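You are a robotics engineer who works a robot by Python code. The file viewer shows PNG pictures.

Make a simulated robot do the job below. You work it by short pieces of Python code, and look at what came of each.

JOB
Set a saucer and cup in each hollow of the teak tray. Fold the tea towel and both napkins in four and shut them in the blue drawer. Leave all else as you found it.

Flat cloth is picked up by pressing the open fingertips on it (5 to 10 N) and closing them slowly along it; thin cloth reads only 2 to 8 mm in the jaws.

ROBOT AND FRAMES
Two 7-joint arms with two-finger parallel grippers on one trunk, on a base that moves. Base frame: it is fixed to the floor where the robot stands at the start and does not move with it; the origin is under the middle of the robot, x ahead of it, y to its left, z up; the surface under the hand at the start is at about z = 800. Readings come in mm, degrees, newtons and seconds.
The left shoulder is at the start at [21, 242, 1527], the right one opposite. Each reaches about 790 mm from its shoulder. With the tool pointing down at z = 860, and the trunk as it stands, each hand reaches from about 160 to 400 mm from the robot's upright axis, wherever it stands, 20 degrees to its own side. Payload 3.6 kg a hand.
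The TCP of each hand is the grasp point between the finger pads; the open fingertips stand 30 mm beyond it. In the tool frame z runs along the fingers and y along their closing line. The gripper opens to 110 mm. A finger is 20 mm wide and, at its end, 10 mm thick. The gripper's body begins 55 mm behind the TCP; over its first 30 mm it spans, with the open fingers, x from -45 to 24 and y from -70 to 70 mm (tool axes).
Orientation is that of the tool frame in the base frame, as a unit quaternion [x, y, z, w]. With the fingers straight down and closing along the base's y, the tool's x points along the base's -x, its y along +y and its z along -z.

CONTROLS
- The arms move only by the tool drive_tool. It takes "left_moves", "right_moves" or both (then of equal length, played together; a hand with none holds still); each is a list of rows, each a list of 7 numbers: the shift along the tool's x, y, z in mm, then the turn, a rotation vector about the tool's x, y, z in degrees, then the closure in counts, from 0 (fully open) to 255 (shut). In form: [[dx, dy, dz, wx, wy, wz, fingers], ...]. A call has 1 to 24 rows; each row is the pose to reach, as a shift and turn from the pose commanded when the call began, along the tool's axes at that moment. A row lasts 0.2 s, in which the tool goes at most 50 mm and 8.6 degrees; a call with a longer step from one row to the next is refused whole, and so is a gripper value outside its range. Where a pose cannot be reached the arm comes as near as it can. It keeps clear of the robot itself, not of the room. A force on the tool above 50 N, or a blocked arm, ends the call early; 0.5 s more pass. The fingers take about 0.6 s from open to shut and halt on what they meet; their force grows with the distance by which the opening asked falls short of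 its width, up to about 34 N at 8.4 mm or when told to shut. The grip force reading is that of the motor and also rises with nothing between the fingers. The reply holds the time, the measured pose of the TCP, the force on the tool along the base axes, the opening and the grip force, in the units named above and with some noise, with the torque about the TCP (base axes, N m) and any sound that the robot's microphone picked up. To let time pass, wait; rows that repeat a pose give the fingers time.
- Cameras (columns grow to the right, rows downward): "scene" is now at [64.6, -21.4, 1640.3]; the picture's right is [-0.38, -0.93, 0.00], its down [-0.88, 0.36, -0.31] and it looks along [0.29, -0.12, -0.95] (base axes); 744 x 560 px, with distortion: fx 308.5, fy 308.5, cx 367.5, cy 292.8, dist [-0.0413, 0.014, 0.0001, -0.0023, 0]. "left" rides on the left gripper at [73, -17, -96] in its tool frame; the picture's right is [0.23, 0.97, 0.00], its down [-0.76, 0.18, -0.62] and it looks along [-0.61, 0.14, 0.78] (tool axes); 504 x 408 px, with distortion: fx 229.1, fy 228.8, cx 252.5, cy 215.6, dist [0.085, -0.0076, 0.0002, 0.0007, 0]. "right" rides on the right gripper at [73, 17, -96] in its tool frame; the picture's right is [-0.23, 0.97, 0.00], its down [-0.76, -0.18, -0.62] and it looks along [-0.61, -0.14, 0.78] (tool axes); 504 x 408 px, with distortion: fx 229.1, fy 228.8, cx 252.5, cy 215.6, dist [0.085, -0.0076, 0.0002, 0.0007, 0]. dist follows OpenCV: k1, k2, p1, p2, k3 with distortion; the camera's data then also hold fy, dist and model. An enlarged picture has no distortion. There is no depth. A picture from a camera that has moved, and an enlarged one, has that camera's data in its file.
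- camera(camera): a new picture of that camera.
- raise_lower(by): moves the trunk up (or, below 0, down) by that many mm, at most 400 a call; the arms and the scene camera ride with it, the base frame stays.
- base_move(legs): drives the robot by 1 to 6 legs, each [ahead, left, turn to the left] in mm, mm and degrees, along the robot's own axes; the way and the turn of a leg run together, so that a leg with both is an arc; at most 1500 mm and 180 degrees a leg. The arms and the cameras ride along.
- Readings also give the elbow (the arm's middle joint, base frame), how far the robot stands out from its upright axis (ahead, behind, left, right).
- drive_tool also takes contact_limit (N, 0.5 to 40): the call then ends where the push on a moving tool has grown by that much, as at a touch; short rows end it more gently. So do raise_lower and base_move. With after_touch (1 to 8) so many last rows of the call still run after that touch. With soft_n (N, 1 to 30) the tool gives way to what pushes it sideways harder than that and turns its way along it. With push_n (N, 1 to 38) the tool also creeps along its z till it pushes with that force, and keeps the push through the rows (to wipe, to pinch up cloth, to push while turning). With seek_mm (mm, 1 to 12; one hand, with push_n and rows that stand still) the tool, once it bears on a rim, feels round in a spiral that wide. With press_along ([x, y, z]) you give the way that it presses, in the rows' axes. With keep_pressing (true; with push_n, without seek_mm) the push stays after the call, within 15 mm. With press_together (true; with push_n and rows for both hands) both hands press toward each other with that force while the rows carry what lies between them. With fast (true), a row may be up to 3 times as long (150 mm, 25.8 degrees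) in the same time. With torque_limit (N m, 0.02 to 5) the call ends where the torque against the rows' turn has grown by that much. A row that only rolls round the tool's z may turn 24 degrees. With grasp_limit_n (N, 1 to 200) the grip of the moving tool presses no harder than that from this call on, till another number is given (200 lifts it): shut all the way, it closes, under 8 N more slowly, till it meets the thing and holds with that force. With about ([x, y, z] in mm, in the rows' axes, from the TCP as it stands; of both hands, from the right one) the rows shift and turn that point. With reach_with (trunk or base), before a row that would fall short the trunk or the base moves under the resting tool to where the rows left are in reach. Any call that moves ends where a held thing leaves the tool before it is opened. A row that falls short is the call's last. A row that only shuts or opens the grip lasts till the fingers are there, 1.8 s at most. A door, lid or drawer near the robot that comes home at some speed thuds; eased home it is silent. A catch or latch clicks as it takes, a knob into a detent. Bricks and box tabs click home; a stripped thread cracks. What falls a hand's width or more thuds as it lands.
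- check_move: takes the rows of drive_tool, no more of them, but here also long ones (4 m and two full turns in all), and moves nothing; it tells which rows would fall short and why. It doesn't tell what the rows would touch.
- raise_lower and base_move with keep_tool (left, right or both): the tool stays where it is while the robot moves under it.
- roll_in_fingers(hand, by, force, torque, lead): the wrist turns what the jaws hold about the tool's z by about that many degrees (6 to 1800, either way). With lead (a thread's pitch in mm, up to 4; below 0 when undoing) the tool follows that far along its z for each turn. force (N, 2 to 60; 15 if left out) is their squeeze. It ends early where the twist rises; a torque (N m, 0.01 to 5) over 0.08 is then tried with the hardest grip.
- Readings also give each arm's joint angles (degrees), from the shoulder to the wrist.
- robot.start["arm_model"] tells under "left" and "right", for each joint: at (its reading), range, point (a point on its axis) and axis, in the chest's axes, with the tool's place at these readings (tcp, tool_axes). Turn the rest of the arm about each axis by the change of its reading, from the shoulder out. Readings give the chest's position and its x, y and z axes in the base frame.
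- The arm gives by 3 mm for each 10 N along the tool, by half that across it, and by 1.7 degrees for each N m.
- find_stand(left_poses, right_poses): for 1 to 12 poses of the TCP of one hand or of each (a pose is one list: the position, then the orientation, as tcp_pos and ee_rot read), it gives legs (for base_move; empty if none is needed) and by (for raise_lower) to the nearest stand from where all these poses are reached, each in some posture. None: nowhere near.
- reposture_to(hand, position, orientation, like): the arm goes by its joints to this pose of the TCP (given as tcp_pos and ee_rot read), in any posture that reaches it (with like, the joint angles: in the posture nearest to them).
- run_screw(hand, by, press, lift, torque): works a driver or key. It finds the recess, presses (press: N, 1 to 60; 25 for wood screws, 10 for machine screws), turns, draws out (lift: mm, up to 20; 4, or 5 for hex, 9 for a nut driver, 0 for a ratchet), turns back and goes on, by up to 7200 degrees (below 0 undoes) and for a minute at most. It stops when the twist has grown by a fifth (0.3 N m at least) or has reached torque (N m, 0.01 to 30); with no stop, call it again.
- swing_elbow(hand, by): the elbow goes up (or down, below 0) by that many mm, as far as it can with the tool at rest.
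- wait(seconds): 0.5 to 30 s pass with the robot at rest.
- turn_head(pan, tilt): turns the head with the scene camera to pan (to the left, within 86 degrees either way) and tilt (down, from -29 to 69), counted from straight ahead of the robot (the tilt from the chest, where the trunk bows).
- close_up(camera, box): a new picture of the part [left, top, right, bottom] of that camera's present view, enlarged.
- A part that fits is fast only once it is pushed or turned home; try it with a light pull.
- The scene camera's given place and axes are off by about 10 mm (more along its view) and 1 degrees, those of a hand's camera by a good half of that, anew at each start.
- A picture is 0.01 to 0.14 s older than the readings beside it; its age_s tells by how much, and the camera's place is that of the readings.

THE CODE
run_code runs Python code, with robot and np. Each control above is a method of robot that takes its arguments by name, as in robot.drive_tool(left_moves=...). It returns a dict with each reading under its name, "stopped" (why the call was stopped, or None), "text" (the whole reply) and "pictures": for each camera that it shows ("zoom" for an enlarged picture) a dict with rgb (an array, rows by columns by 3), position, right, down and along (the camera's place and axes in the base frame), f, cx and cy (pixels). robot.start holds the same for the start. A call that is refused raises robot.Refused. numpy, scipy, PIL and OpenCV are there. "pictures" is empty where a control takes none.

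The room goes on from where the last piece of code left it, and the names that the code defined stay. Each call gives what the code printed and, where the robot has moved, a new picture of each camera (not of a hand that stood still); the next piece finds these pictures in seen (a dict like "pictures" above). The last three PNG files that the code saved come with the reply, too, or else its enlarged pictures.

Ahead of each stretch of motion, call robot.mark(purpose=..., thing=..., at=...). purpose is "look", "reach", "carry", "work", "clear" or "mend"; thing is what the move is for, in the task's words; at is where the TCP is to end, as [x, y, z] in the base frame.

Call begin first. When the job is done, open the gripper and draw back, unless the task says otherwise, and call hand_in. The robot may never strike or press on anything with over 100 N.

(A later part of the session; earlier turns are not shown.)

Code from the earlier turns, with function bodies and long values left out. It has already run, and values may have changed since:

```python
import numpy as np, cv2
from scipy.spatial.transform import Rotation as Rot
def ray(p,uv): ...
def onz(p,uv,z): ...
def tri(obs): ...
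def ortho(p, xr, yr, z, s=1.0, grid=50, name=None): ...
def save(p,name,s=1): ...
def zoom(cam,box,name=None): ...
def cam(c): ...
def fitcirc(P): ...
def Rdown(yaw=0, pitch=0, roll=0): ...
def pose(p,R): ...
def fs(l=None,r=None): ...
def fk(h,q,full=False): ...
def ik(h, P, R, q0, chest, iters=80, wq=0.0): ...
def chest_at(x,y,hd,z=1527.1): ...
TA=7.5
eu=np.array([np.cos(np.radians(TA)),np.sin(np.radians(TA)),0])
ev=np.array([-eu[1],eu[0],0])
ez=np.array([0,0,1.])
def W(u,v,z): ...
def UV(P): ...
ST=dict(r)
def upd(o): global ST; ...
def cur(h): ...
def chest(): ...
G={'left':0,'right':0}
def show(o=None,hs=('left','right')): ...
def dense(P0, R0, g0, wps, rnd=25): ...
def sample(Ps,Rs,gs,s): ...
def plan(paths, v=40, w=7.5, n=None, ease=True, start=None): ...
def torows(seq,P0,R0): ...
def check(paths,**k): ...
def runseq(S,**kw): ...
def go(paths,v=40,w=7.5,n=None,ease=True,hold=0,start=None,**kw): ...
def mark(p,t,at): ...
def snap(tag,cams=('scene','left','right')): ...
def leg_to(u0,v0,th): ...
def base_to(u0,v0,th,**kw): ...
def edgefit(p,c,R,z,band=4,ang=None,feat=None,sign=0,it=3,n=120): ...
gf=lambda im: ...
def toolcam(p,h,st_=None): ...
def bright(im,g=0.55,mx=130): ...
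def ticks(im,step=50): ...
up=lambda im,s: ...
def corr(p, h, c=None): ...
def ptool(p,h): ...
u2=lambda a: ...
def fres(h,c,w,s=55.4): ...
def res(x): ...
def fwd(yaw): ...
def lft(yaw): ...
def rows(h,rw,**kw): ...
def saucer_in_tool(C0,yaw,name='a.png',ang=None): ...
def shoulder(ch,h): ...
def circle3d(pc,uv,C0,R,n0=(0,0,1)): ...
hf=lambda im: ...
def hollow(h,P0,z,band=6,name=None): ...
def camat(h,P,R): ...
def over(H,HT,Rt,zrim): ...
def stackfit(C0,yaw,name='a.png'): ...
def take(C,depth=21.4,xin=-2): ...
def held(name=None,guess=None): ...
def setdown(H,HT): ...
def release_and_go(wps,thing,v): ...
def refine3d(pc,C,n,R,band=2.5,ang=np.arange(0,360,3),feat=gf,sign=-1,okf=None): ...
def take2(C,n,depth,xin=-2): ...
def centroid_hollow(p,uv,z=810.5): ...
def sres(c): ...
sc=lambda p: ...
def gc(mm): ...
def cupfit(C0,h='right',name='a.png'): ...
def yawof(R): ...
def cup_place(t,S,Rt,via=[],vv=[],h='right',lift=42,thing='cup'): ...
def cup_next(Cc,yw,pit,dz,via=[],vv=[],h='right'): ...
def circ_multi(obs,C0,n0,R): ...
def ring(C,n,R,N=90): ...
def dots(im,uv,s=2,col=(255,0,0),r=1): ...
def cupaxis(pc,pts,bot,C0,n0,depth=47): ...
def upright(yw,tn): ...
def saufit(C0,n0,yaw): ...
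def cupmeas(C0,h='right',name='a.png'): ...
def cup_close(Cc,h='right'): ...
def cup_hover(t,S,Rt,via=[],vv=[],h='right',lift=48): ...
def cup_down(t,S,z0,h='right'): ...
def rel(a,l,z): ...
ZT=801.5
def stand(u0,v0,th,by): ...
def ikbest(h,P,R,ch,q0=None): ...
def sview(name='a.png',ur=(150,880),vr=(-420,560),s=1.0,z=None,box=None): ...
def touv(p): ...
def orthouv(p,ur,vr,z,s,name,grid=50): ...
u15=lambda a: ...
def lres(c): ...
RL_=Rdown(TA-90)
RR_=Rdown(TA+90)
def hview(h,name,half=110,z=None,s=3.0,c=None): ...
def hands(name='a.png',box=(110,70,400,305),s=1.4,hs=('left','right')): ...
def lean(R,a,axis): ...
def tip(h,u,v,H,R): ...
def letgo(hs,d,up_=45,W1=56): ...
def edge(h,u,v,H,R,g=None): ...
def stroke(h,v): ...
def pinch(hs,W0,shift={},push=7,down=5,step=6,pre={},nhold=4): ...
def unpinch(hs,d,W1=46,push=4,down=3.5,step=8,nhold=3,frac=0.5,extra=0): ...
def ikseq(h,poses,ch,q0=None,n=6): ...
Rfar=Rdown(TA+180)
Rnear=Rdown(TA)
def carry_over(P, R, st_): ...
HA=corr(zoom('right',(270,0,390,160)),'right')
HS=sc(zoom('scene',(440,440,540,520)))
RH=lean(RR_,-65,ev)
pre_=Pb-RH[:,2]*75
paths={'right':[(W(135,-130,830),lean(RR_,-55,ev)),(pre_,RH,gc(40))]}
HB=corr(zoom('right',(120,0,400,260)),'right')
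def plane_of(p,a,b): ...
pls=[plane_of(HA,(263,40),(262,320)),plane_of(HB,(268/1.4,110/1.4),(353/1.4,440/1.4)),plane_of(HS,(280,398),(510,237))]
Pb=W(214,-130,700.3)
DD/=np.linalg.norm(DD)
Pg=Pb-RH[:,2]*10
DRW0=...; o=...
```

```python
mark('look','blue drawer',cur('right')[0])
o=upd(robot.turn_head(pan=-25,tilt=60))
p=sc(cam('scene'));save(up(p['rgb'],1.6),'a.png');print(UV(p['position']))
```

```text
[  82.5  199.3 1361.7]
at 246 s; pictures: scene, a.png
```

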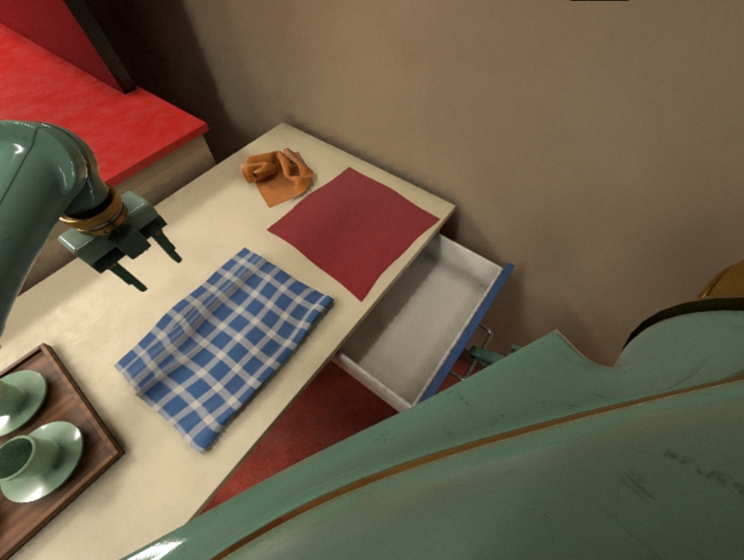

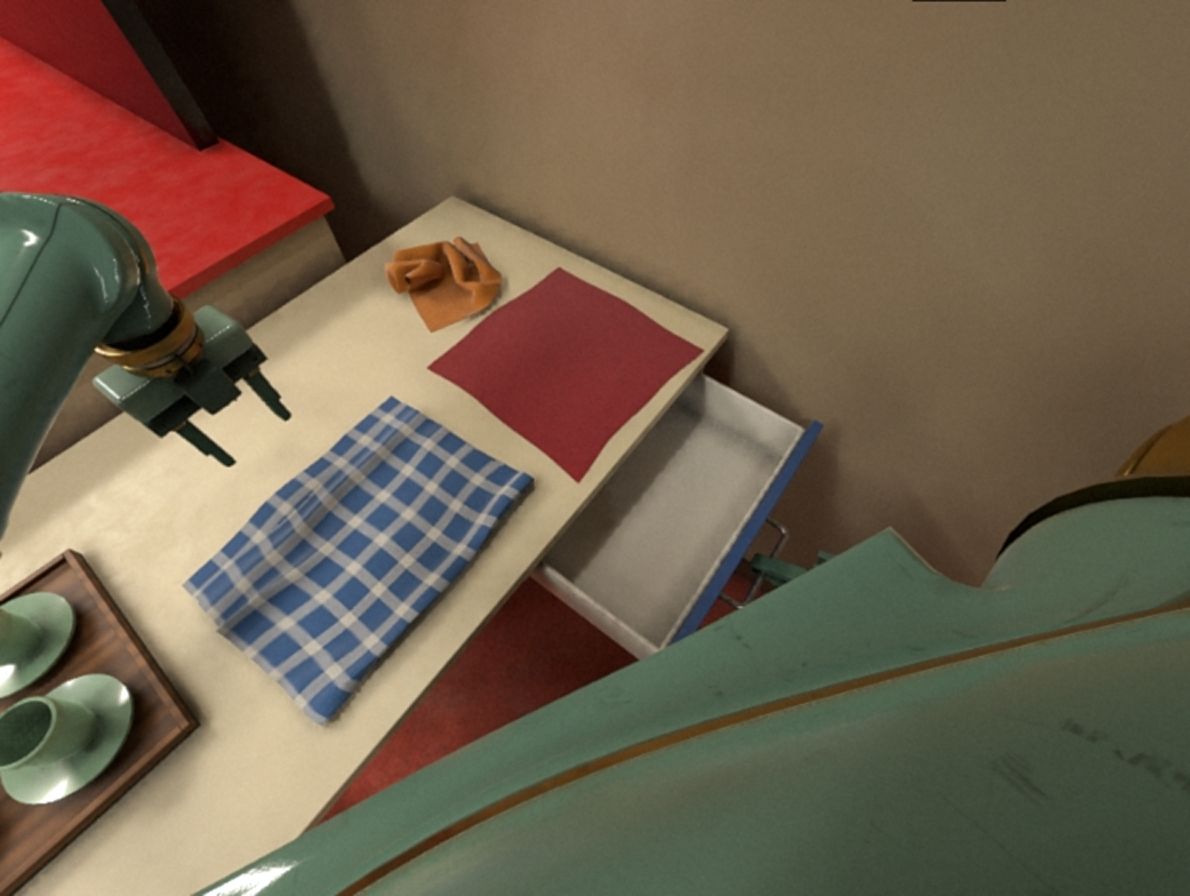

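```python
P,R=cur('right')
rw=[list(R.T@(DD*s))+[0,0,0,255] for s in np.linspace(10,140,14)]
print(robot.check_move(right_moves=[[float(x) for x in r_[:6]]+[255] for r_ in rw])['text'])
mark('work','blue drawer',P+DD*140)
o=rows('right',rw,contact_limit=10)
print('travel',(cur('right')[0]-DRW0)@DD)
p=sc(zoom('scene',(280,200,620,460)));save(up(p['rgb'],1.5),'a.png')
```

```text
every row is in reach
t 252.1 stopped None base [-51.1, 276.2, -20.3] chestz 1229.1 out [620.0, 310.0, 420.0, 550.0]
  right [-116.4 -141.4  705. ] uv [-133.9 -125.   705. ] yaw 97.4 zax [ 90.  12. -42.] F [1.9, 3.4, -3.9] T [0.11, -0.08, 0.1] open 9.6 gf 34.1 
     q [-48.4, 34.7, 1.0, 70.0, -27.0, 66.2, -84.3] elb uv [-330.3  -27.1 1056. ]
  >> right joints allow a turn about the tool's z of: [300.0, -100.0]
travel 339.27221936322184
at 252 s; pictures: scene, right, a.png
```

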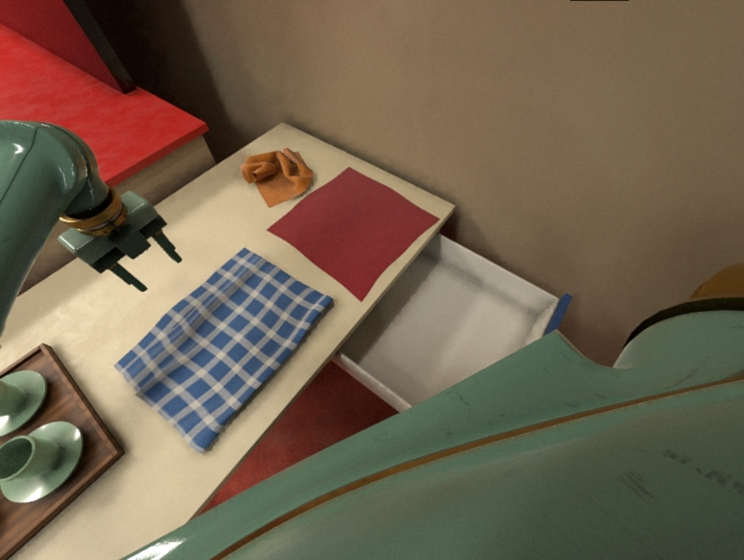

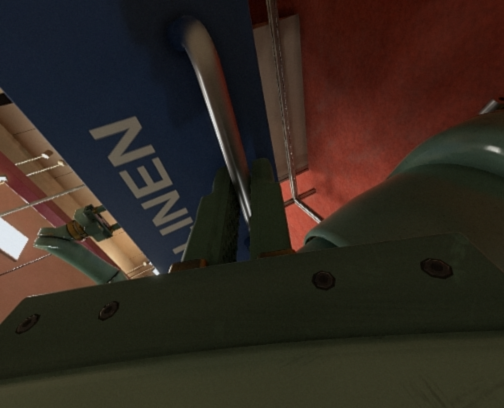

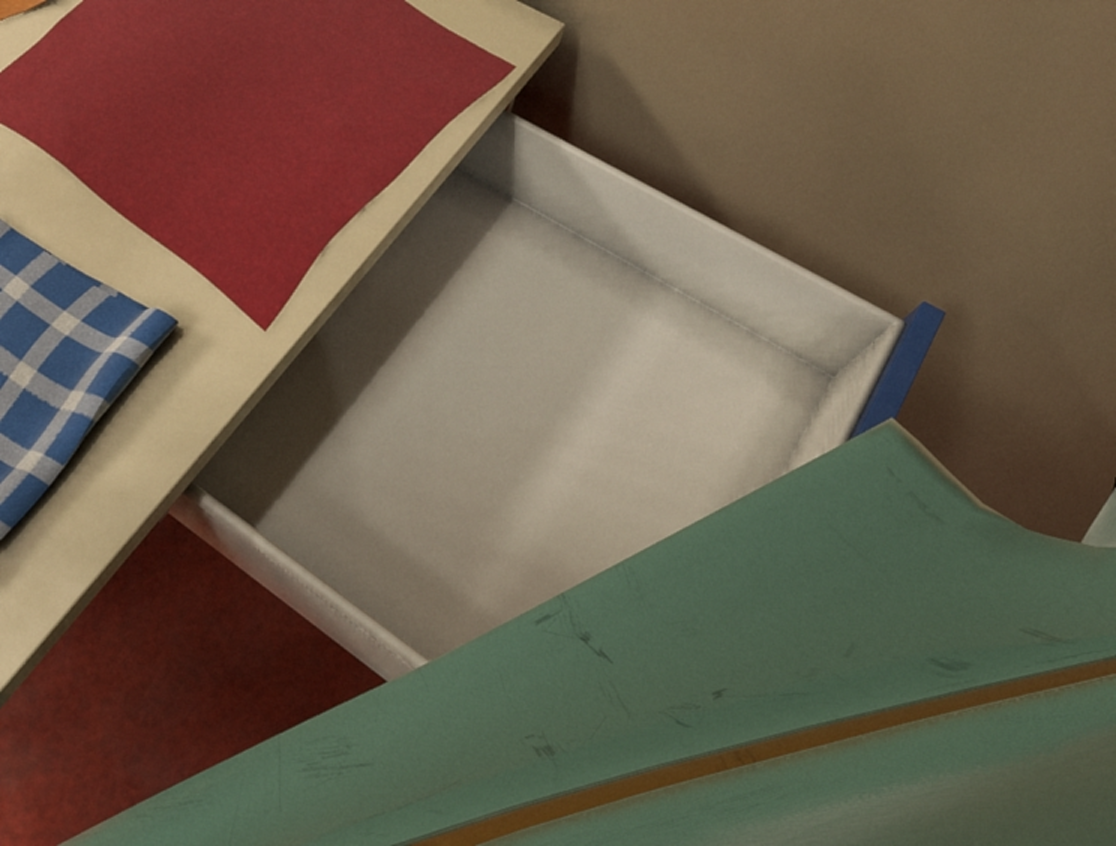

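```python
pD=p
def onu(p,px,u):
    r_=ray(p,px)[0];o_=np.array(p['position']);return UV(o_+r_*(u-o_@eu)/(r_@eu))
def onv(p,px,v):
    r_=ray(p,px)[0];o_=np.array(p['position']);return UV(o_+r_*(v-o_@ev)/(r_@ev))
f15=lambda a:(a[0]/1.5,a[1]/1.5)
print('panel corner onv',[onv(pD,f15((945,313)),v) for v in (-344,-350)], 'onu',onu(pD,f15((945,313)),-91))
for z in (755,762,770):
    print(z,[UV(onz(pD,f15(a),z)).round(0).tolist() for a in ((893,322),(513,116),(200,487),(428,660),(190,495),(945,313),(925,302))])
for z in (672,680,688):
    print(z,[UV(onz(pD,f15(a),z)).round(0).tolist() for a in ((833,373),(512,200))])
print('table corner',UV(onz(pD,f15((563,24)),ZT)),'red',UV(onz(pD,f15((267,330)),ZT)),UV(onz(pD,f15((516,67)),ZT)))
```

```text
panel corner onv [array([ -91.2, -344. ,  768. ]), array([ -93.1, -350. ,  761.5])] onu [ -91.  -343.4  768.7]
755 [[-67.0, -327.0, 755.0], [245.0, -335.0, 755.0], [254.0, 59.0, 755.0], [78.0, 63.0, 755.0], [256.0, 67.0, 755.0], [-95.0, -356.0, 755.0], [-81.0, -357.0, 755.0]]
762 [[-66.0, -321.0, 762.0], [243.0, -329.0, 762.0], [252.0, 61.0, 762.0], [78.0, 64.0, 762.0], [254.0, 69.0, 762.0], [-93.0, -350.0, 762.0], [-79.0, -350.0, 762.0]]
770 [[-64.0, -314.0, 770.0], [241.0, -322.0, 770.0], [250.0, 63.0, 770.0], [78.0, 66.0, 770.0], [252.0, 70.0, 770.0], [-91.0, -342.0, 770.0], [-76.0, -343.0, 770.0]]
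672 [[-65.0, -326.0, 672.0], [221.0, -324.0, 672.0]]
680 [[-64.0, -320.0, 680.0], [219.0, -318.0, 680.0]]
688 [[-62.0, -313.0, 688.0], [218.0, -312.0, 688.0]]
table corner [ 247.6 -401.4  801.5] red [272.5 -39.7 801.5] [ 255.1 -338.8  801.5]
at 252 s; pictures: none, as the robot has not moved
```

```python
P,R=cur('right')
rw=[list(R.T@(DD*s))+[0,0,0,255] for s in np.linspace(5,46,9)]
mark('work','blue drawer',P+DD*46)
o=rows('right',rw,contact_limit=8)
TRAVEL=(cur('right')[0]-DRW0)@DD;print('travel',TRAVEL)
p=sc(zoom('scene',(280,200,620,460)));save(up(p['rgb'],1.5),'a.png')
pL=corr(zoom('left',(30,10,430,300)),'left');save(up(pL['rgb'],2),'b.png')
```

```text
t 253.5 stopped stopped in row 4 (right hand): the force on the tool changed by as much as was asked; the commanded pose now lies on the row's line, as far along as the tool got base [-51.2, 276.1, -20.3] chestz 1229.1 out [620.0, 310.0, 420.0, 560.0]
  right [-126.7 -142.6  704.9] uv [-144.2 -124.8  704.9] yaw 97.4 zax [ 90.  12. -42.] F [1.5, 1.3, 0.5] T [0.06, 0.17, -0.02] open 9.6 gf 33.9 
     q [-48.7, 34.7, 1.1, 68.2, -27.5, 68.4, -85.4] elb uv [-331.4  -27.1 1057. ]
  >> right joints allow a turn about the tool's z of: [300.0, -100.0] | stopped in row 4 (right hand): the force on the tool changed by as much as was asked; the commanded pose now lies on the row's line, as far along as the tool got
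travel 349.64188663327474
at 254 s; pictures: scene, right, a.png, b.png
```

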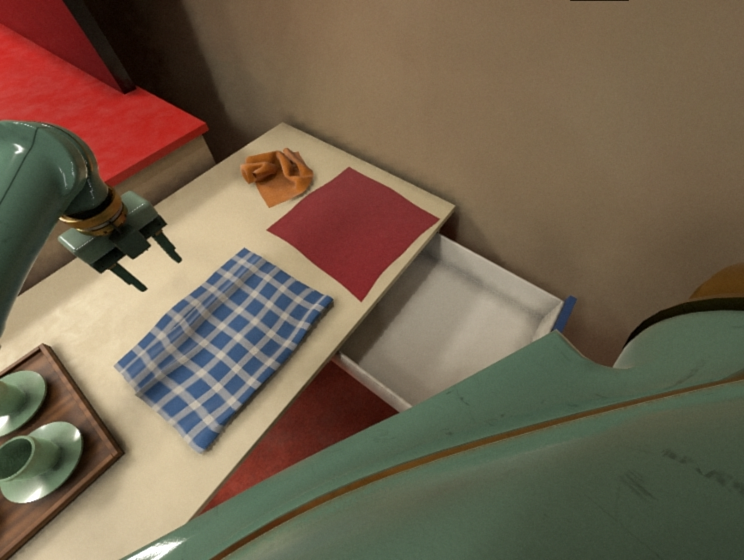

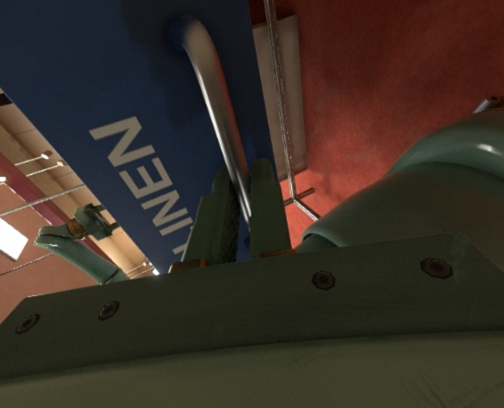

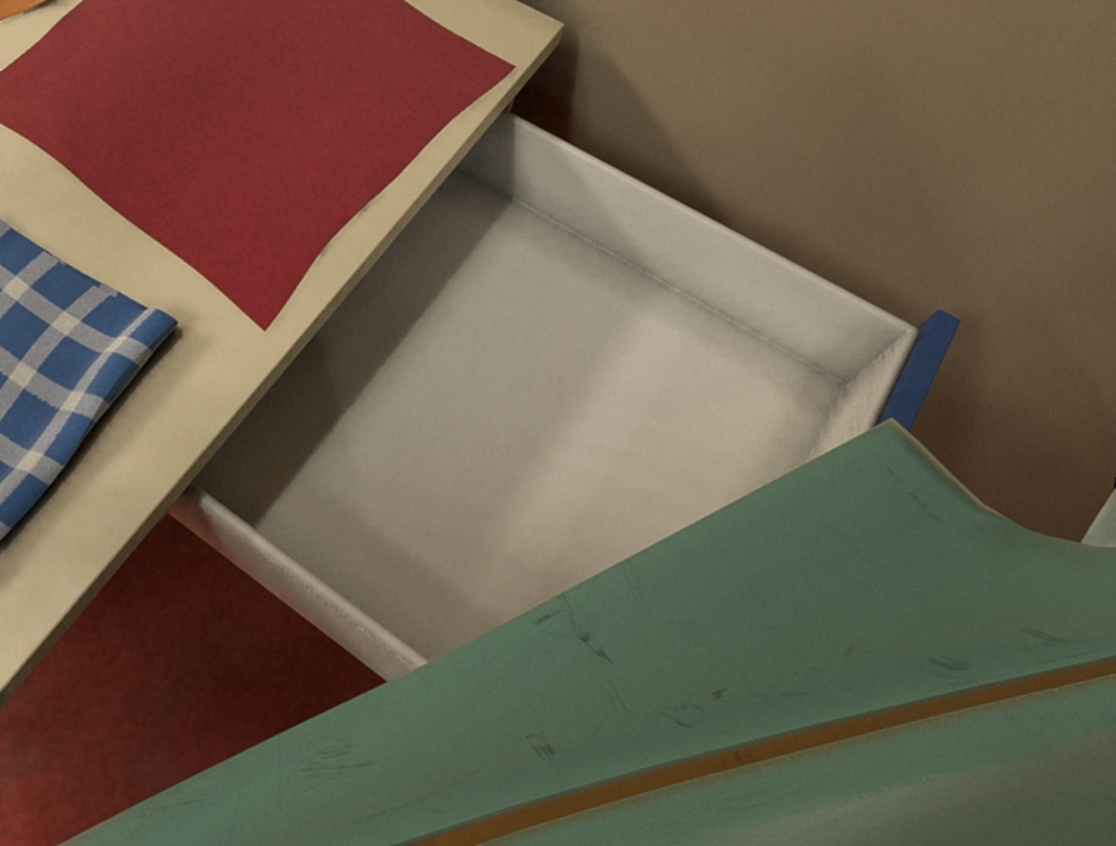

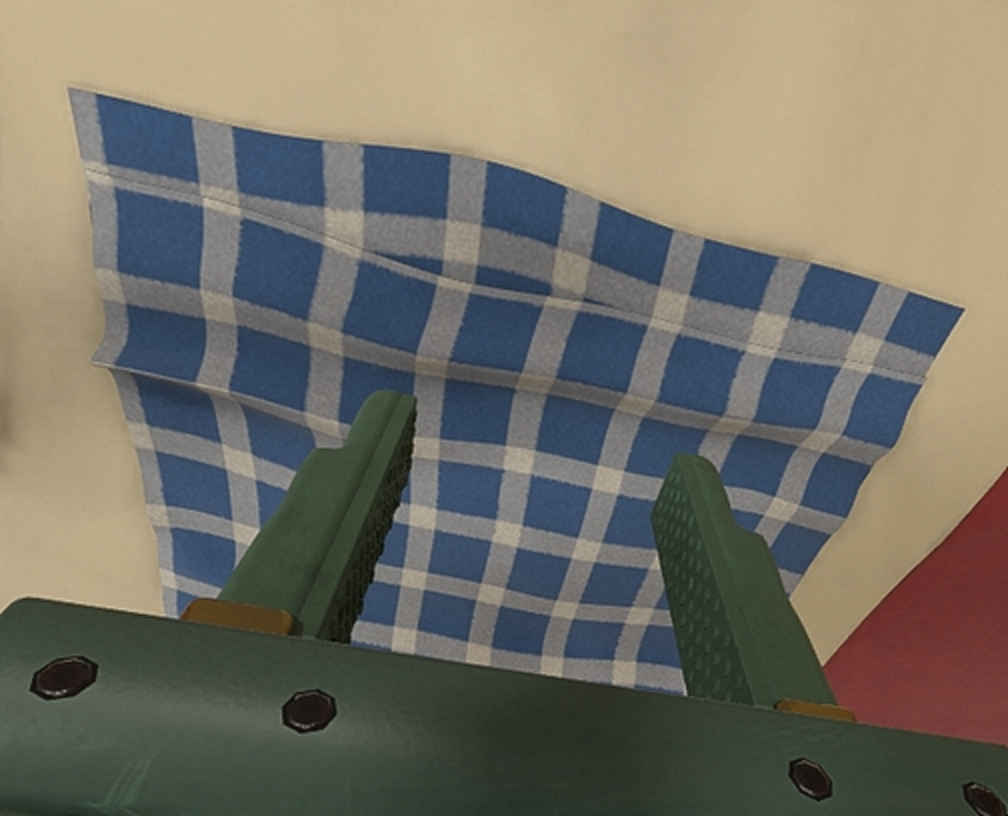

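```python
for nm,px in (('L left',(68,87)),('L right',(965,309)),('S left',(84,168)),('S right',(925,380)),('L mid',(560,182)),('S mid',(540,298))):
    print(nm,UV(onz(pL,(px[0]/2,px[1]/2),ZT+2)))
P,R=cur('right');HANDLE_OPEN=(P.copy(),R.copy())
pl,Rl=cur('left')
paths={'right':[(P-R[:,2]*8,R,gc(36)),(P-R[:,2]*50,R,gc(44)),(W(-170,-135,830),lean(RR_,-45,ev),gc(56)),(W(60,-110,900),lean(Rdown(TA+55),-12,ev)),(W(250,60,905),Rdown(TA+15)),tip('right',332,171,45,Rnear)]}
check(paths,v=[5,25,45,48,48,40])
mark('reach','tea towel',tip('right',332,171,0,Rnear)[0])
S=plan(paths,v=[5,25,45,48,48,40]);N=len(S['right'])
S['left']=plan({'left':[(pl,Rl),tip('left',562,175,45,Rfar)+(gc(46),)]},n=8)['left'];S['left']=[(pl,Rl,G['left'])]*(N-8)+S['left']
o=runseq(S);show(o)
ps=hands('b.png',box=(0,0,504,408),s=1.4)
```

```text
L left [571.3 348.3 803.5]
L right [575.8   7.2 803.5]
S left [547.2 348.5 803.5]
S right [544.9   5.2 803.5]
L mid [582.  179.9 803.5]
S mid [540.4 178.4 803.5]
23 rows: right hand would fall short: row 11, 12, 13, 14, 15, 16, 17, 18, 19, 20, 21, 22, 23 (row 11: joint 4 at its end (1 is at the shoulder); short by 22.0 mm and 4.0 degrees; another posture of the arm reaches the last pose; with reach_with the robot looks for a place from which the rows are in reach)
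t 256.5 stopped None base [-51.1, 276.2, -20.3] chestz 1229.6 out [620.0, 310.0, 420.0, 480.0]
  left [513.  246.1 963.7] uv [540.7 177.  963.7] yaw -172.1 zax [   1.   -0. -100.] F [-0.1, -0.1, 0.2] T [0.02, -0.02, -0.01] open 59.8 gf 0.1 
     q [63.4, 22.2, -49.7, 81.6, 106.1, -137.3, -57.3] elb uv [ 423.2  433.4 1082. ]
  right [ -19.1 -125.1  871.6] uv [ -35.3 -121.5  871.6] yaw 74.9 zax [ 43.   1. -90.] F [-0.3, -0.5, 0.5] T [0.08, -0.02, 0.04] open 56.7 gf 0.1 
     q [-51.5, 11.7, 38.1, 143.7, -153.1, 85.9, 45.2] elb uv [-330.1   82.8 1048.1]
  >> right hand out of reach, approached as far as the arm can: row 11 (row 11: joint 4 at its end (1 is at the shoulder); short by 22.0 mm and 4.0 degrees) | left joints allow a turn about the tool's z of: [120.0, -240.0] | right joints allow a turn about the tool's z of: [140.0, -240.0]
at 256 s; pictures: scene, right, b.png
```

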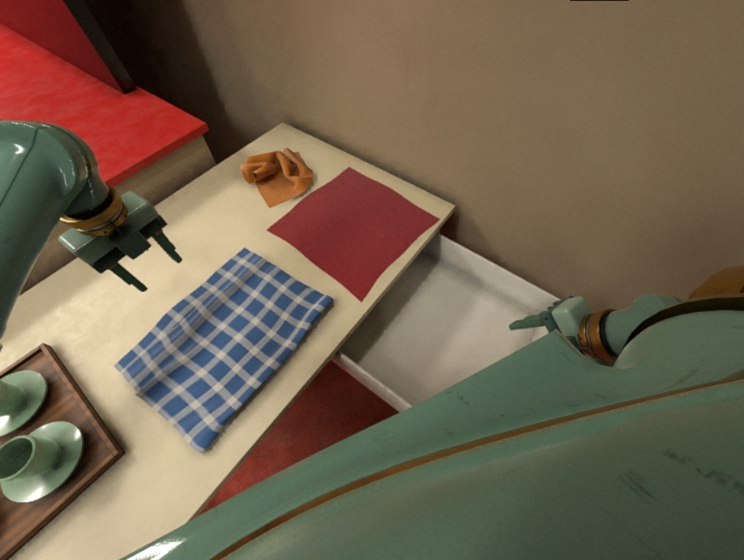

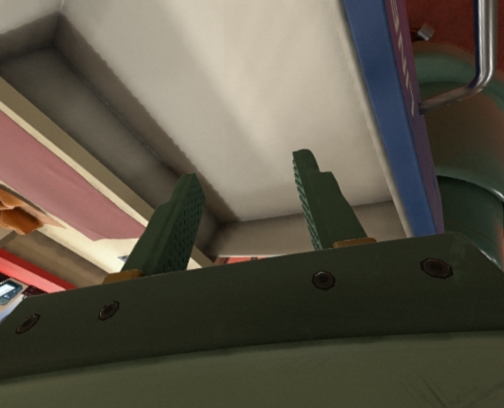

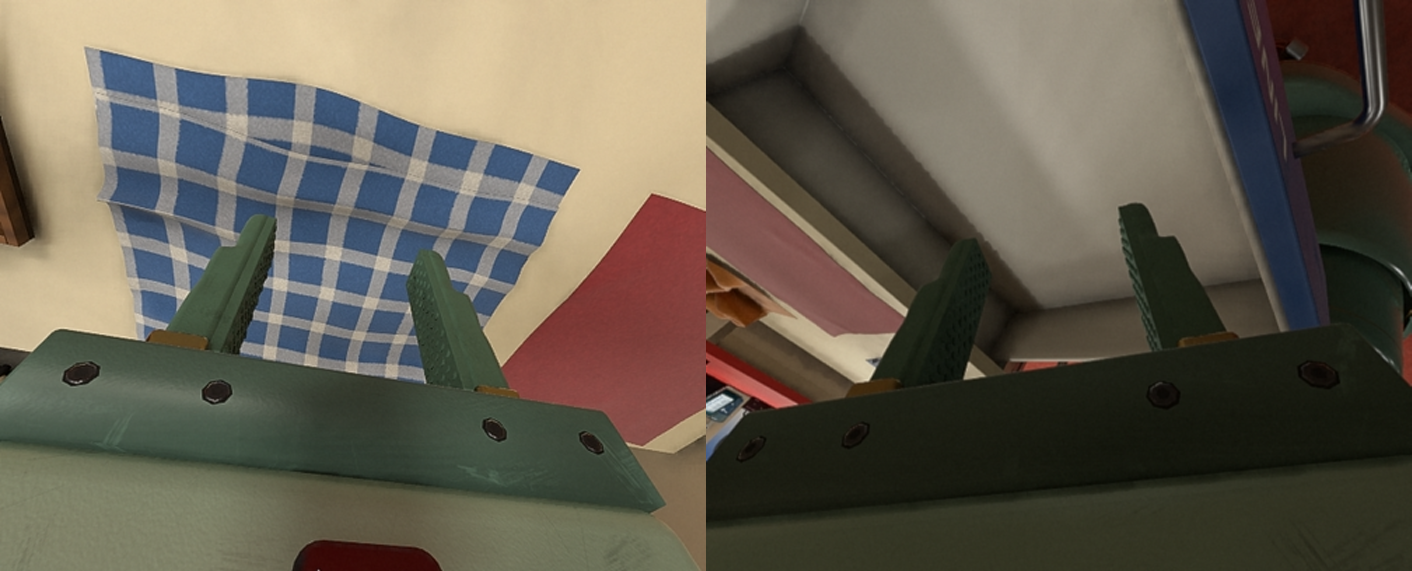

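```python
ch=chest()
P,R=cur('right')
wp=[(W(60,-170,880),lean(Rdown(TA+60),-10,ev)),(W(200,-100,895),Rdown(TA+40)),(W(300,60,895),Rdown(TA+15)),tip('right',332,171,45,Rnear)]
for r_ in ikseq('right',wp+[tip('right',332,171,0,Rnear),tip('right',332,171,180,Rnear)],ch): print(r_)
check({'right':wp},v=45)
print('lay, flipped / normal')
for th in (-45,-55,-65):
    ch2=stand(-14.5,280.7,th,-300);print(th)
    seq=lambda h,v,R:[(W(u,v,679+30+H),R) for u,H in ((232,290),(232,160),(150,80),(75,5))]
    for r_ in ikseq('right',seq('right',-215,RR_),ch2,q0=[55,15,-55,70,-100,115,160]): print('  Rf',r_)
    for r_ in ikseq('right',seq('right',-215,RR_),ch2,q0=[55,15,-55,70,80,-115,-20]): print('  Rn',r_)
    for r_ in ikseq('left',seq('left',15,RL_),ch2,q0=[55,15,-55,70,80,-115,-20]): print('  L ',r_)
```

```text
(np.float64(0.0), [-35, 72, 11, 135, -148, 82, 109], [-251, -204, 1138])
(np.float64(0.0), [52, 54, -67, 122, -154, 111, 138], [-52, -242, 1094])
(np.float64(29.8), [60, 21, -72, 102, -160, 124, 163], [104, -149, 1055])
(np.float64(81.6), [61, -4, -73, 71, -160, 127, 163], [174, -35, 1056])
(np.float64(80.7), [56, -5, -73, 65, -160, 118, 163], [163, -22, 1036])
(np.float64(72.0), [78, -4, -72, 82, -160, 148, 163], [208, -54, 1138])
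14 rows: right hand would fall short: row 11, 12, 13, 14 (row 11: joint 5, 7 at its end (1 is at the shoulder); short by 20.0 mm and 3.0 degrees; another posture of the arm reaches the last pose; with reach_with the robot looks for a place from which the rows are in reach)
lay, flipped / normal
-45
  Rf (np.float64(0.1), [91, 34, -88, 89, -129, 107, 65], [-57, -234, 1199])
  Rf (np.float64(0.3), [76, 31, -89, 80, -133, 93, 68], [-49, -216, 1128])
  Rf (np.float64(0.0), [65, 41, -90, 87, -137, 82, 73], [-116, -216, 1093])
  Rf (np.float64(0.0), [54, 46, -90, 86, -139, 69, 74], [-164, -202, 1066])
  Rn (np.float64(0.0), [68, 27, -53, 89, 118, -142, -31], [-44, -205, 1103])
  Rn (np.float64(0.3), [49, 20, -43, 80, 87, -128, -54], [-47, -150, 1020])
  Rn (np.float64(0.0), [35, 29, -40, 87, 77, -114, -65], [-128, -136, 987])
  Rn (np.float64(0.0), [23, 35, -38, 86, 67, -96, -78], [-188, -118, 976])
  L  (np.float64(0.0), [75, 10, -76, 109, 123, -135, 99], [425, 219, 1118])
  L  (np.float64(0.0), [51, 9, -72, 101, 94, -131, 82], [374, 262, 1010])
  L  (np.float64(0.0), [40, -1, -78, 90, 74, -119, 76], [303, 261, 969])
  L  (np.float64(0.1), [34, -11, -85, 71, 58, -102, 69], [237, 249, 958])
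-55
  Rf (np.float64(0.1), [92, 18, -90, 74, -127, 106, 58], [-56, -196, 1203])
  Rf (np.float64(0.0), [78, 14, -92, 65, -131, 92, 60], [-46, -175, 1128])
  Rf (np.float64(0.0), [69, 25, -93, 75, -135, 83, 65], [-116, -182, 1087])
  Rf (np.float64(0.0), [59, 32, -93, 75, -137, 72, 66], [-168, -171, 1055])
  Rn (np.float64(0.0), [71, 11, -55, 74, 111, -141, -41], [-42, -165, 1109])
  Rn (np.float64(0.3), [57, 6, -49, 65, 81, -121, -63], [-42, -122, 1041])
  Rn (np.float64(0.0), [44, 17, -49, 75, 74, -111, -71], [-121, -115, 997])
  Rn (np.float64(0.0), [35, 25, -49, 75, 67, -96, -82], [-180, -99, 977])
  L  (np.float64(0.0), [75, 22, -75, 119, 124, -133, 107], [452, 190, 1120])
  L  (np.float64(0.0), [50, 20, -71, 110, 95, -130, 89], [408, 240, 1012])
  L  (np.float64(0.0), [39, 9, -76, 98, 75, -121, 84], [334, 238, 965])
  L  (np.float64(0.0), [33, -3, -82, 79, 59, -104, 77], [265, 229, 949])
-65
  Rf (np.float64(0.0), [94, 0, -93, 57, -123, 104, 49], [-48, -146, 1210])
  Rf (np.float64(0.0), [80, -5, -95, 43, -126, 90, 49], [-30, -118, 1134])
  Rf (np.float64(0.1), [72, 9, -97, 59, -130, 82, 57], [-107, -141, 1090])
  Rf (np.float64(0.0), [63, 17, -97, 62, -132, 72, 57], [-159, -134, 1053])
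  Rn (np.float64(0.1), [75, -6, -55, 57, 100, -134, -55], [-34, -119, 1128])
  Rn (np.float64(0.0), [65, -9, -57, 43, 77, -109, -77], [-28, -89, 1081])
  Rn (np.float64(0.1), [53, 5, -59, 59, 73, -104, -79], [-109, -93, 1021])
  Rn (np.float64(0.0), [45, 14, -60, 62, 67, -92, -88], [-166, -81, 991])
  L  (np.float64(0.2), [73, 34, -73, 128, 125, -132, 113], [474, 160, 1123])
  L  (np.float64(0.0), [47, 32, -69, 119, 95, -127, 95], [438, 215, 1019])
  L  (np.float64(0.0), [37, 18, -74, 107, 76, -120, 92], [364, 210, 967])
  L  (np.float64(0.0), [32, 6, -79, 87, 59, -106, 85], [292, 203, 944])
at 256 s; pictures: scene
```

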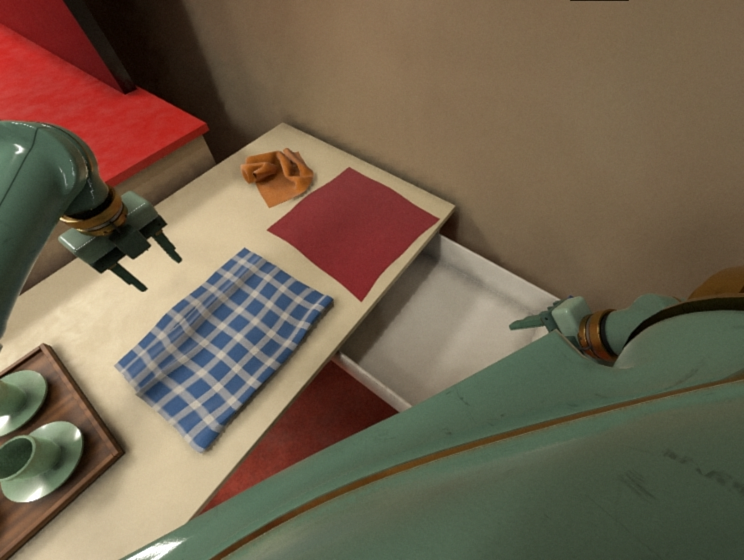

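```python
def jpath(h,q0,q1,ch,n=11):
    for s in np.linspace(0,1,n):
        q=np.array(q0)*(1-s)+np.array(q1)*s;p_,r_,pts,axs=fk(h,q,True);P=ch[0]+ch[1]@p_;R=ch[1]@r_
        print('%.1f'%s,'tip',UV(P+R[:,2]*30).round(),'cam',UV(P+R@np.array([73,17,-96.])).round(),'wrist',UV(ch[0]+ch[1]@pts[5]).round(),'elb',UV(ch[0]+ch[1]@pts[3]).round())
Pt_,Rt_=tip('right',325,150,90,Rnear)
q1,e,pts=ik('right',Pt_,Rt_,[50,0,-62,90,90,-135,95],ch,200);print(np.round(q1),e)
jpath('right',ST['right_joint angles'],q1,ch)
```

```text
[  53.    2.  -67.  100.  106. -146.  111.] 0.06418537793136474
0.0 tip [ -23. -123.  845.] cam [-115. -179.  943.] wrist [-117. -113. 1043.] elb [-330.   83. 1048.]
0.1 tip [ 118. -101.  896.] cam [ -14. -161.  917.] wrist [ -70. -110. 1010.] elb [-293.   74. 1003.]
0.2 tip [ 209. -105.  982.] cam [  80. -140.  921.] wrist [ -11. -102.  990.] elb [-249.   62.  966.]
0.3 tip [ 260. -133. 1043.] cam [ 160. -116.  936.] wrist [ 53. -87. 983.] elb [-199.   48.  939.]
0.4 tip [ 309. -154. 1051.] cam [230. -81. 951.] wrist [118. -65. 990.] elb [-146.   32.  922.]
0.5 tip [ 375. -131. 1020.] cam [289. -26. 965.] wrist [ 177.  -36. 1008.] elb [-92.  16. 916.]
0.6 tip [434. -51. 979.] cam [324.  46. 980.] wrist [ 227.   -1. 1034.] elb [-39.  -1. 919.]
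0.7 tip [451.  56. 943.] cam [328. 117. 994.] wrist [ 266.   39. 1061.] elb [ 13. -16. 933.]
0.8 tip [418. 141. 915.] cam [ 304.  167. 1003.] wrist [ 294.   80. 1086.] elb [ 60. -31. 955.]
0.9 tip [364. 171. 895.] cam [ 272.  183. 1009.] wrist [ 312.  119. 1103.] elb [103. -43. 985.]
1.0 tip [325. 150. 892.] cam [ 252.  167. 1018.] wrist [ 325.  150. 1112.] elb [ 140.  -54. 1022.]
at 256 s; pictures: none, as the robot has not moved
```

```python
def repost(h,P,R,like):
    o=upd(robot.reposture_to(hand=h,position=[float(x) for x in P],orientation=[float(x) for x in Rot.from_matrix(R).as_quat()],like=[float(x) for x in like]));show(o,(h,));return o
mark('reach','tea towel',tip('right',332,171,0,Rnear)[0])
try:
    o=repost('right',Pt_,Rt_,q1)
except robot.Refused as e:
    print('refused',e)
```

```text
t 261.8 stopped None base [-51.1, 276.2, -20.3] chestz 1228.7 out [620.0, 310.0, 420.0, 300.0]
  right [302.3 191.2 921.6] uv [324.7 150.1 921.6] yaw 7.3 zax [   0.   -0. -100.] F [-0.1, -0.2, 0.1] T [0.02, -0.01, 0.0] open 56.7 gf 0.0 
     q [56.8, 3.0, -70.7, 99.9, 105.7, -140.6, 109.8] elb uv [ 146.9  -64.6 1034.8]
at 262 s; pictures: scene, right
```

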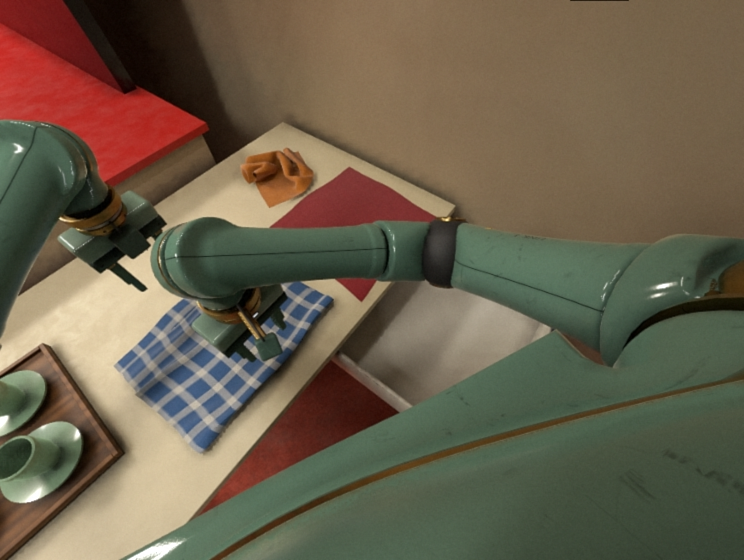

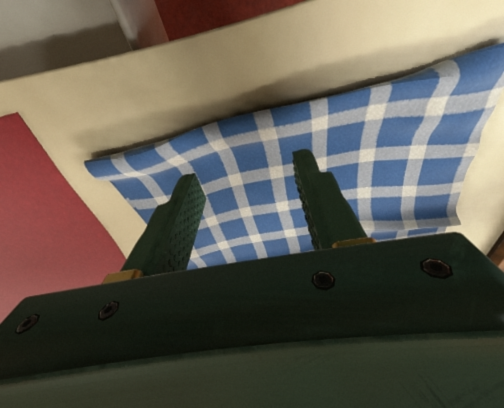

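```python
pR=corr(zoom('right',(60,10,504,290)),'right');save(up(pR['rgb'],2),'a.png')
pN=corr(zoom('right',(180,70,380,230)),'right');save(up(pN['rgb'],2),'b.png')
```

```text
at 262 s; pictures: a.png, b.png
```

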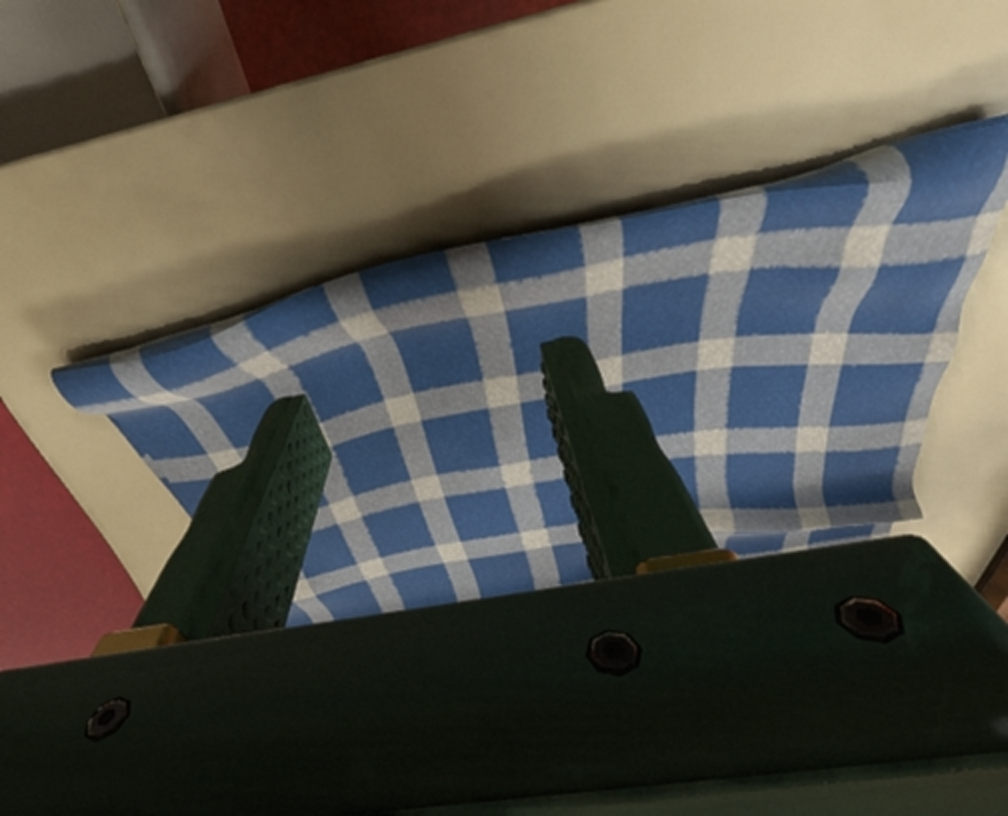

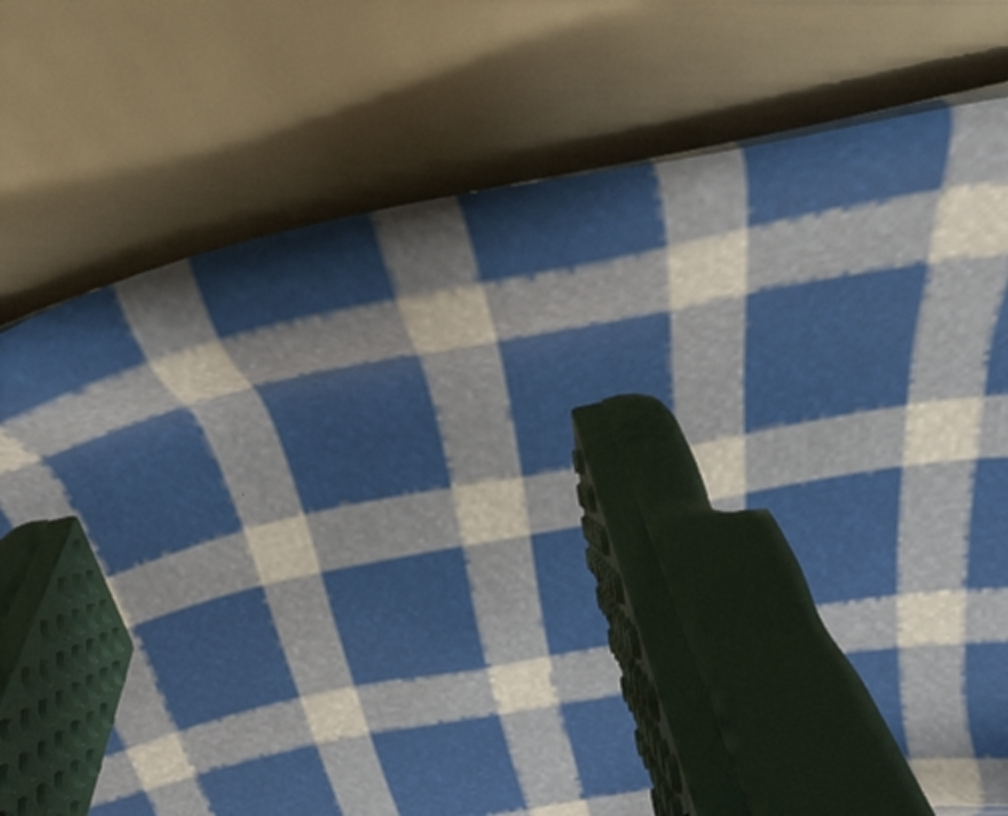

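```python
s4n=UV(onz(pN,(415/2,203/2),ZT+8));s4n2=UV(onz(pN,(447/2,318/2),ZT+8));s4f=UV(onz(pL,(578/2,222/2),ZT+2));print(s4n,s4n2,s4f, UV(onz(pR,(52/2,372/2),ZT+10)))
off=177.7-s4f[1];vn=s4n2[1]+off;un=s4n[0]+15;print('near',un,vn)
paths={'left':[tip('left',560,177,40,Rfar)+(gc(46),),tip('left',563,177.5,4,Rfar)],'right':[tip('right',un,vn,35,Rnear)+(gc(56),),tip('right',un,vn,5,Rnear)]}
t=check(paths,v=[35,18])
if 'every row' in t:
    o=go(paths,v=[35,18])
    ps=hands('b.png')
```

```text
[311.8 164.5 809.5] [331.5 166.  809.5] [570.8 170.2 803.5] [320.   -5.  811.5]
near 326.7738903767154 173.49756886273812
6 rows: every row is in reach
t 263.6 stopped None base [-51.1, 276.2, -20.3] chestz 1228.8 out [640.0, 310.0, 380.0, 300.0]
  left [535.  249.1 838.8] uv [562.9 177.1 838.8] yaw -172.5 zax [  -0.   -1. -100.] F [-0.2, -0.1, 0.3] T [0.02, -0.04, -0.01] open 46.0 gf 0.2 
     q [54.9, 15.9, -47.1, 62.8, 79.3, -112.7, -85.1] elb uv [ 393.2  412.2 1039.1]
  right [301.5 214.2 836.3] uv [326.9 173.  836.3] yaw 7.9 zax [  -0.    0. -100.] F [0.0, -0.1, 0.7] T [0.01, -0.01, 0.0] open 53.8 gf 0.0 
     q [44.6, -1.3, -69.9, 88.9, 81.9, -128.1, 91.6] elb uv [116.1 -22.4 988. ]
  >> left joints allow a turn about the tool's z of: [80.0, -290.0] | right joints allow a turn about the tool's z of: [80.0, -260.0]
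at 264 s; pictures: scene, right, left, b.png
```

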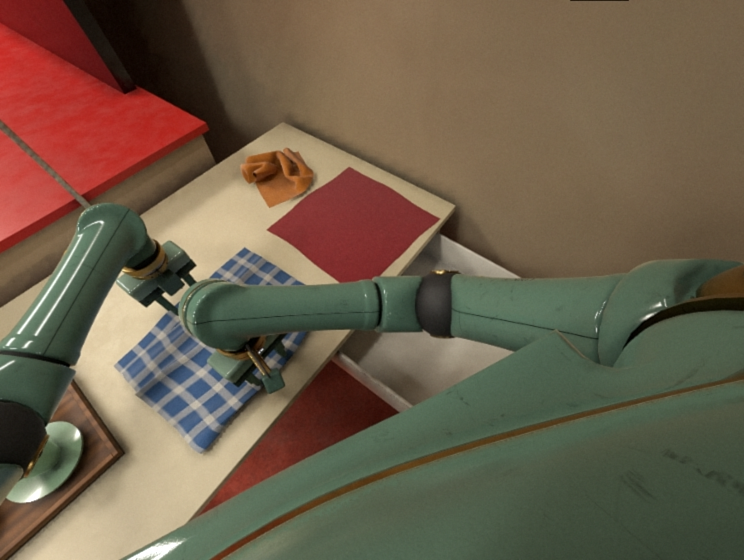

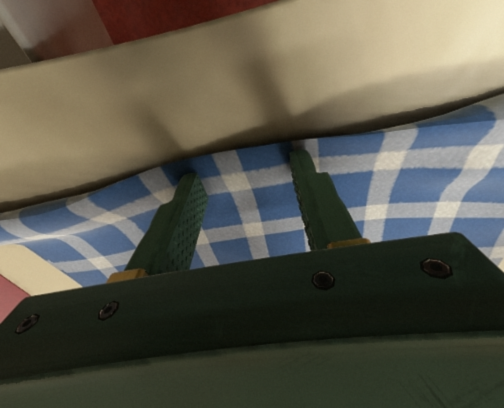

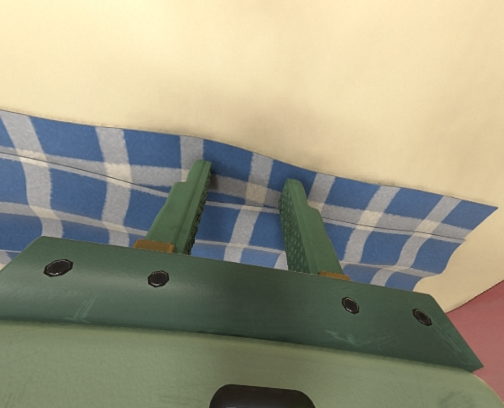

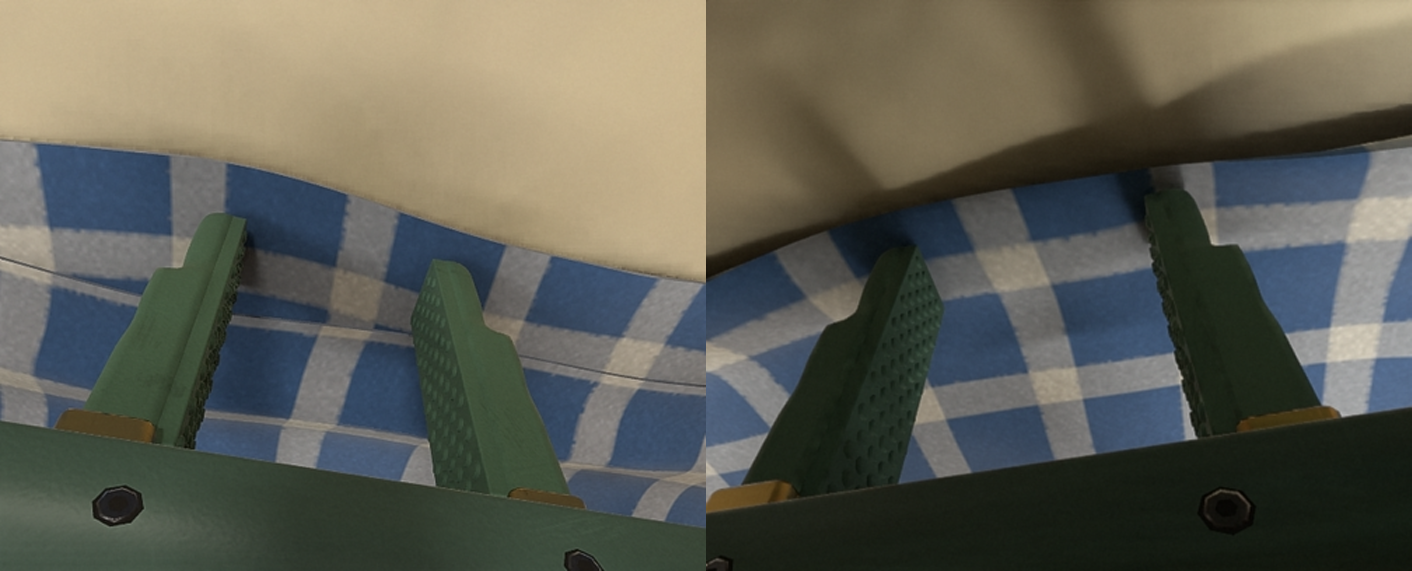

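```python
def pinch2(hs,push=8,down=5,n=7,nhold=4,last=15,shift={}):
    kw={}
    for h in hs:
        P,R=cur(h);W0=ST[h+'_opening'];dn=down[h] if isinstance(down,dict) else down;s_=np.array(shift.get(h,np.zeros(3)),float)
        rw=[list(R.T@(-ez*dn*min(1,0.6+0.4*i)))+[0,0,0,G[h]] for i in range(nhold)]
        for op in list(np.linspace(W0,last,n+1)[1:])+[0,0]: rw.append(list(R.T@(-ez*dn+s_*min(1,(W0-max(op,3))/(W0-3))))+[0,0,0,gc(op) if op else 255])
        kw[h+'_moves']=[[float(x) for x in r_[:6]]+[int(r_[6])] for r_ in rw]
    o=upd(robot.drive_tool(push_n=push,grasp_limit_n=200,**kw))
    for h in hs: G[h]=255
    show(o,hs);return o
o=pinch2(('left','right'),push=9,down={'left':5.5,'right':5.5})
ps=hands('b.png')
```

```text
t 272.6 stopped None base [-51.1, 276.2, -20.3] chestz 1228.9 out [640.0, 310.0, 380.0, 300.0]
  left [535.1 248.8 835.2] uv [563.  176.8 835.2] yaw -172.4 zax [   1.   -0. -100.] F [0.0, -0.1, 9.3] T [0.02, -0.04, 0.0] open 2.3 gf 33.6 
     q [54.7, 15.6, -47.3, 62.1, 78.1, -111.4, -85.9] elb uv [ 391.9  411.3 1038.1]
  right [301.6 214.6 831.6] uv [327.  173.4 831.6] yaw 7.9 zax [   0.    0. -100.] F [-0.7, -1.2, 9.0] T [-0.06, 0.03, -0.01] open 7.8 gf 6.0 
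     q [44.3, -1.4, -70.0, 88.0, 80.6, -126.7, 90.3] elb uv [115.1 -21.2 986.9]
  >> left joints allow a turn about the tool's z of: [80.0, -290.0] | right joints allow a turn about the tool's z of: [90.0, -260.0]
at 273 s; pictures: scene, right, left, b.png
```

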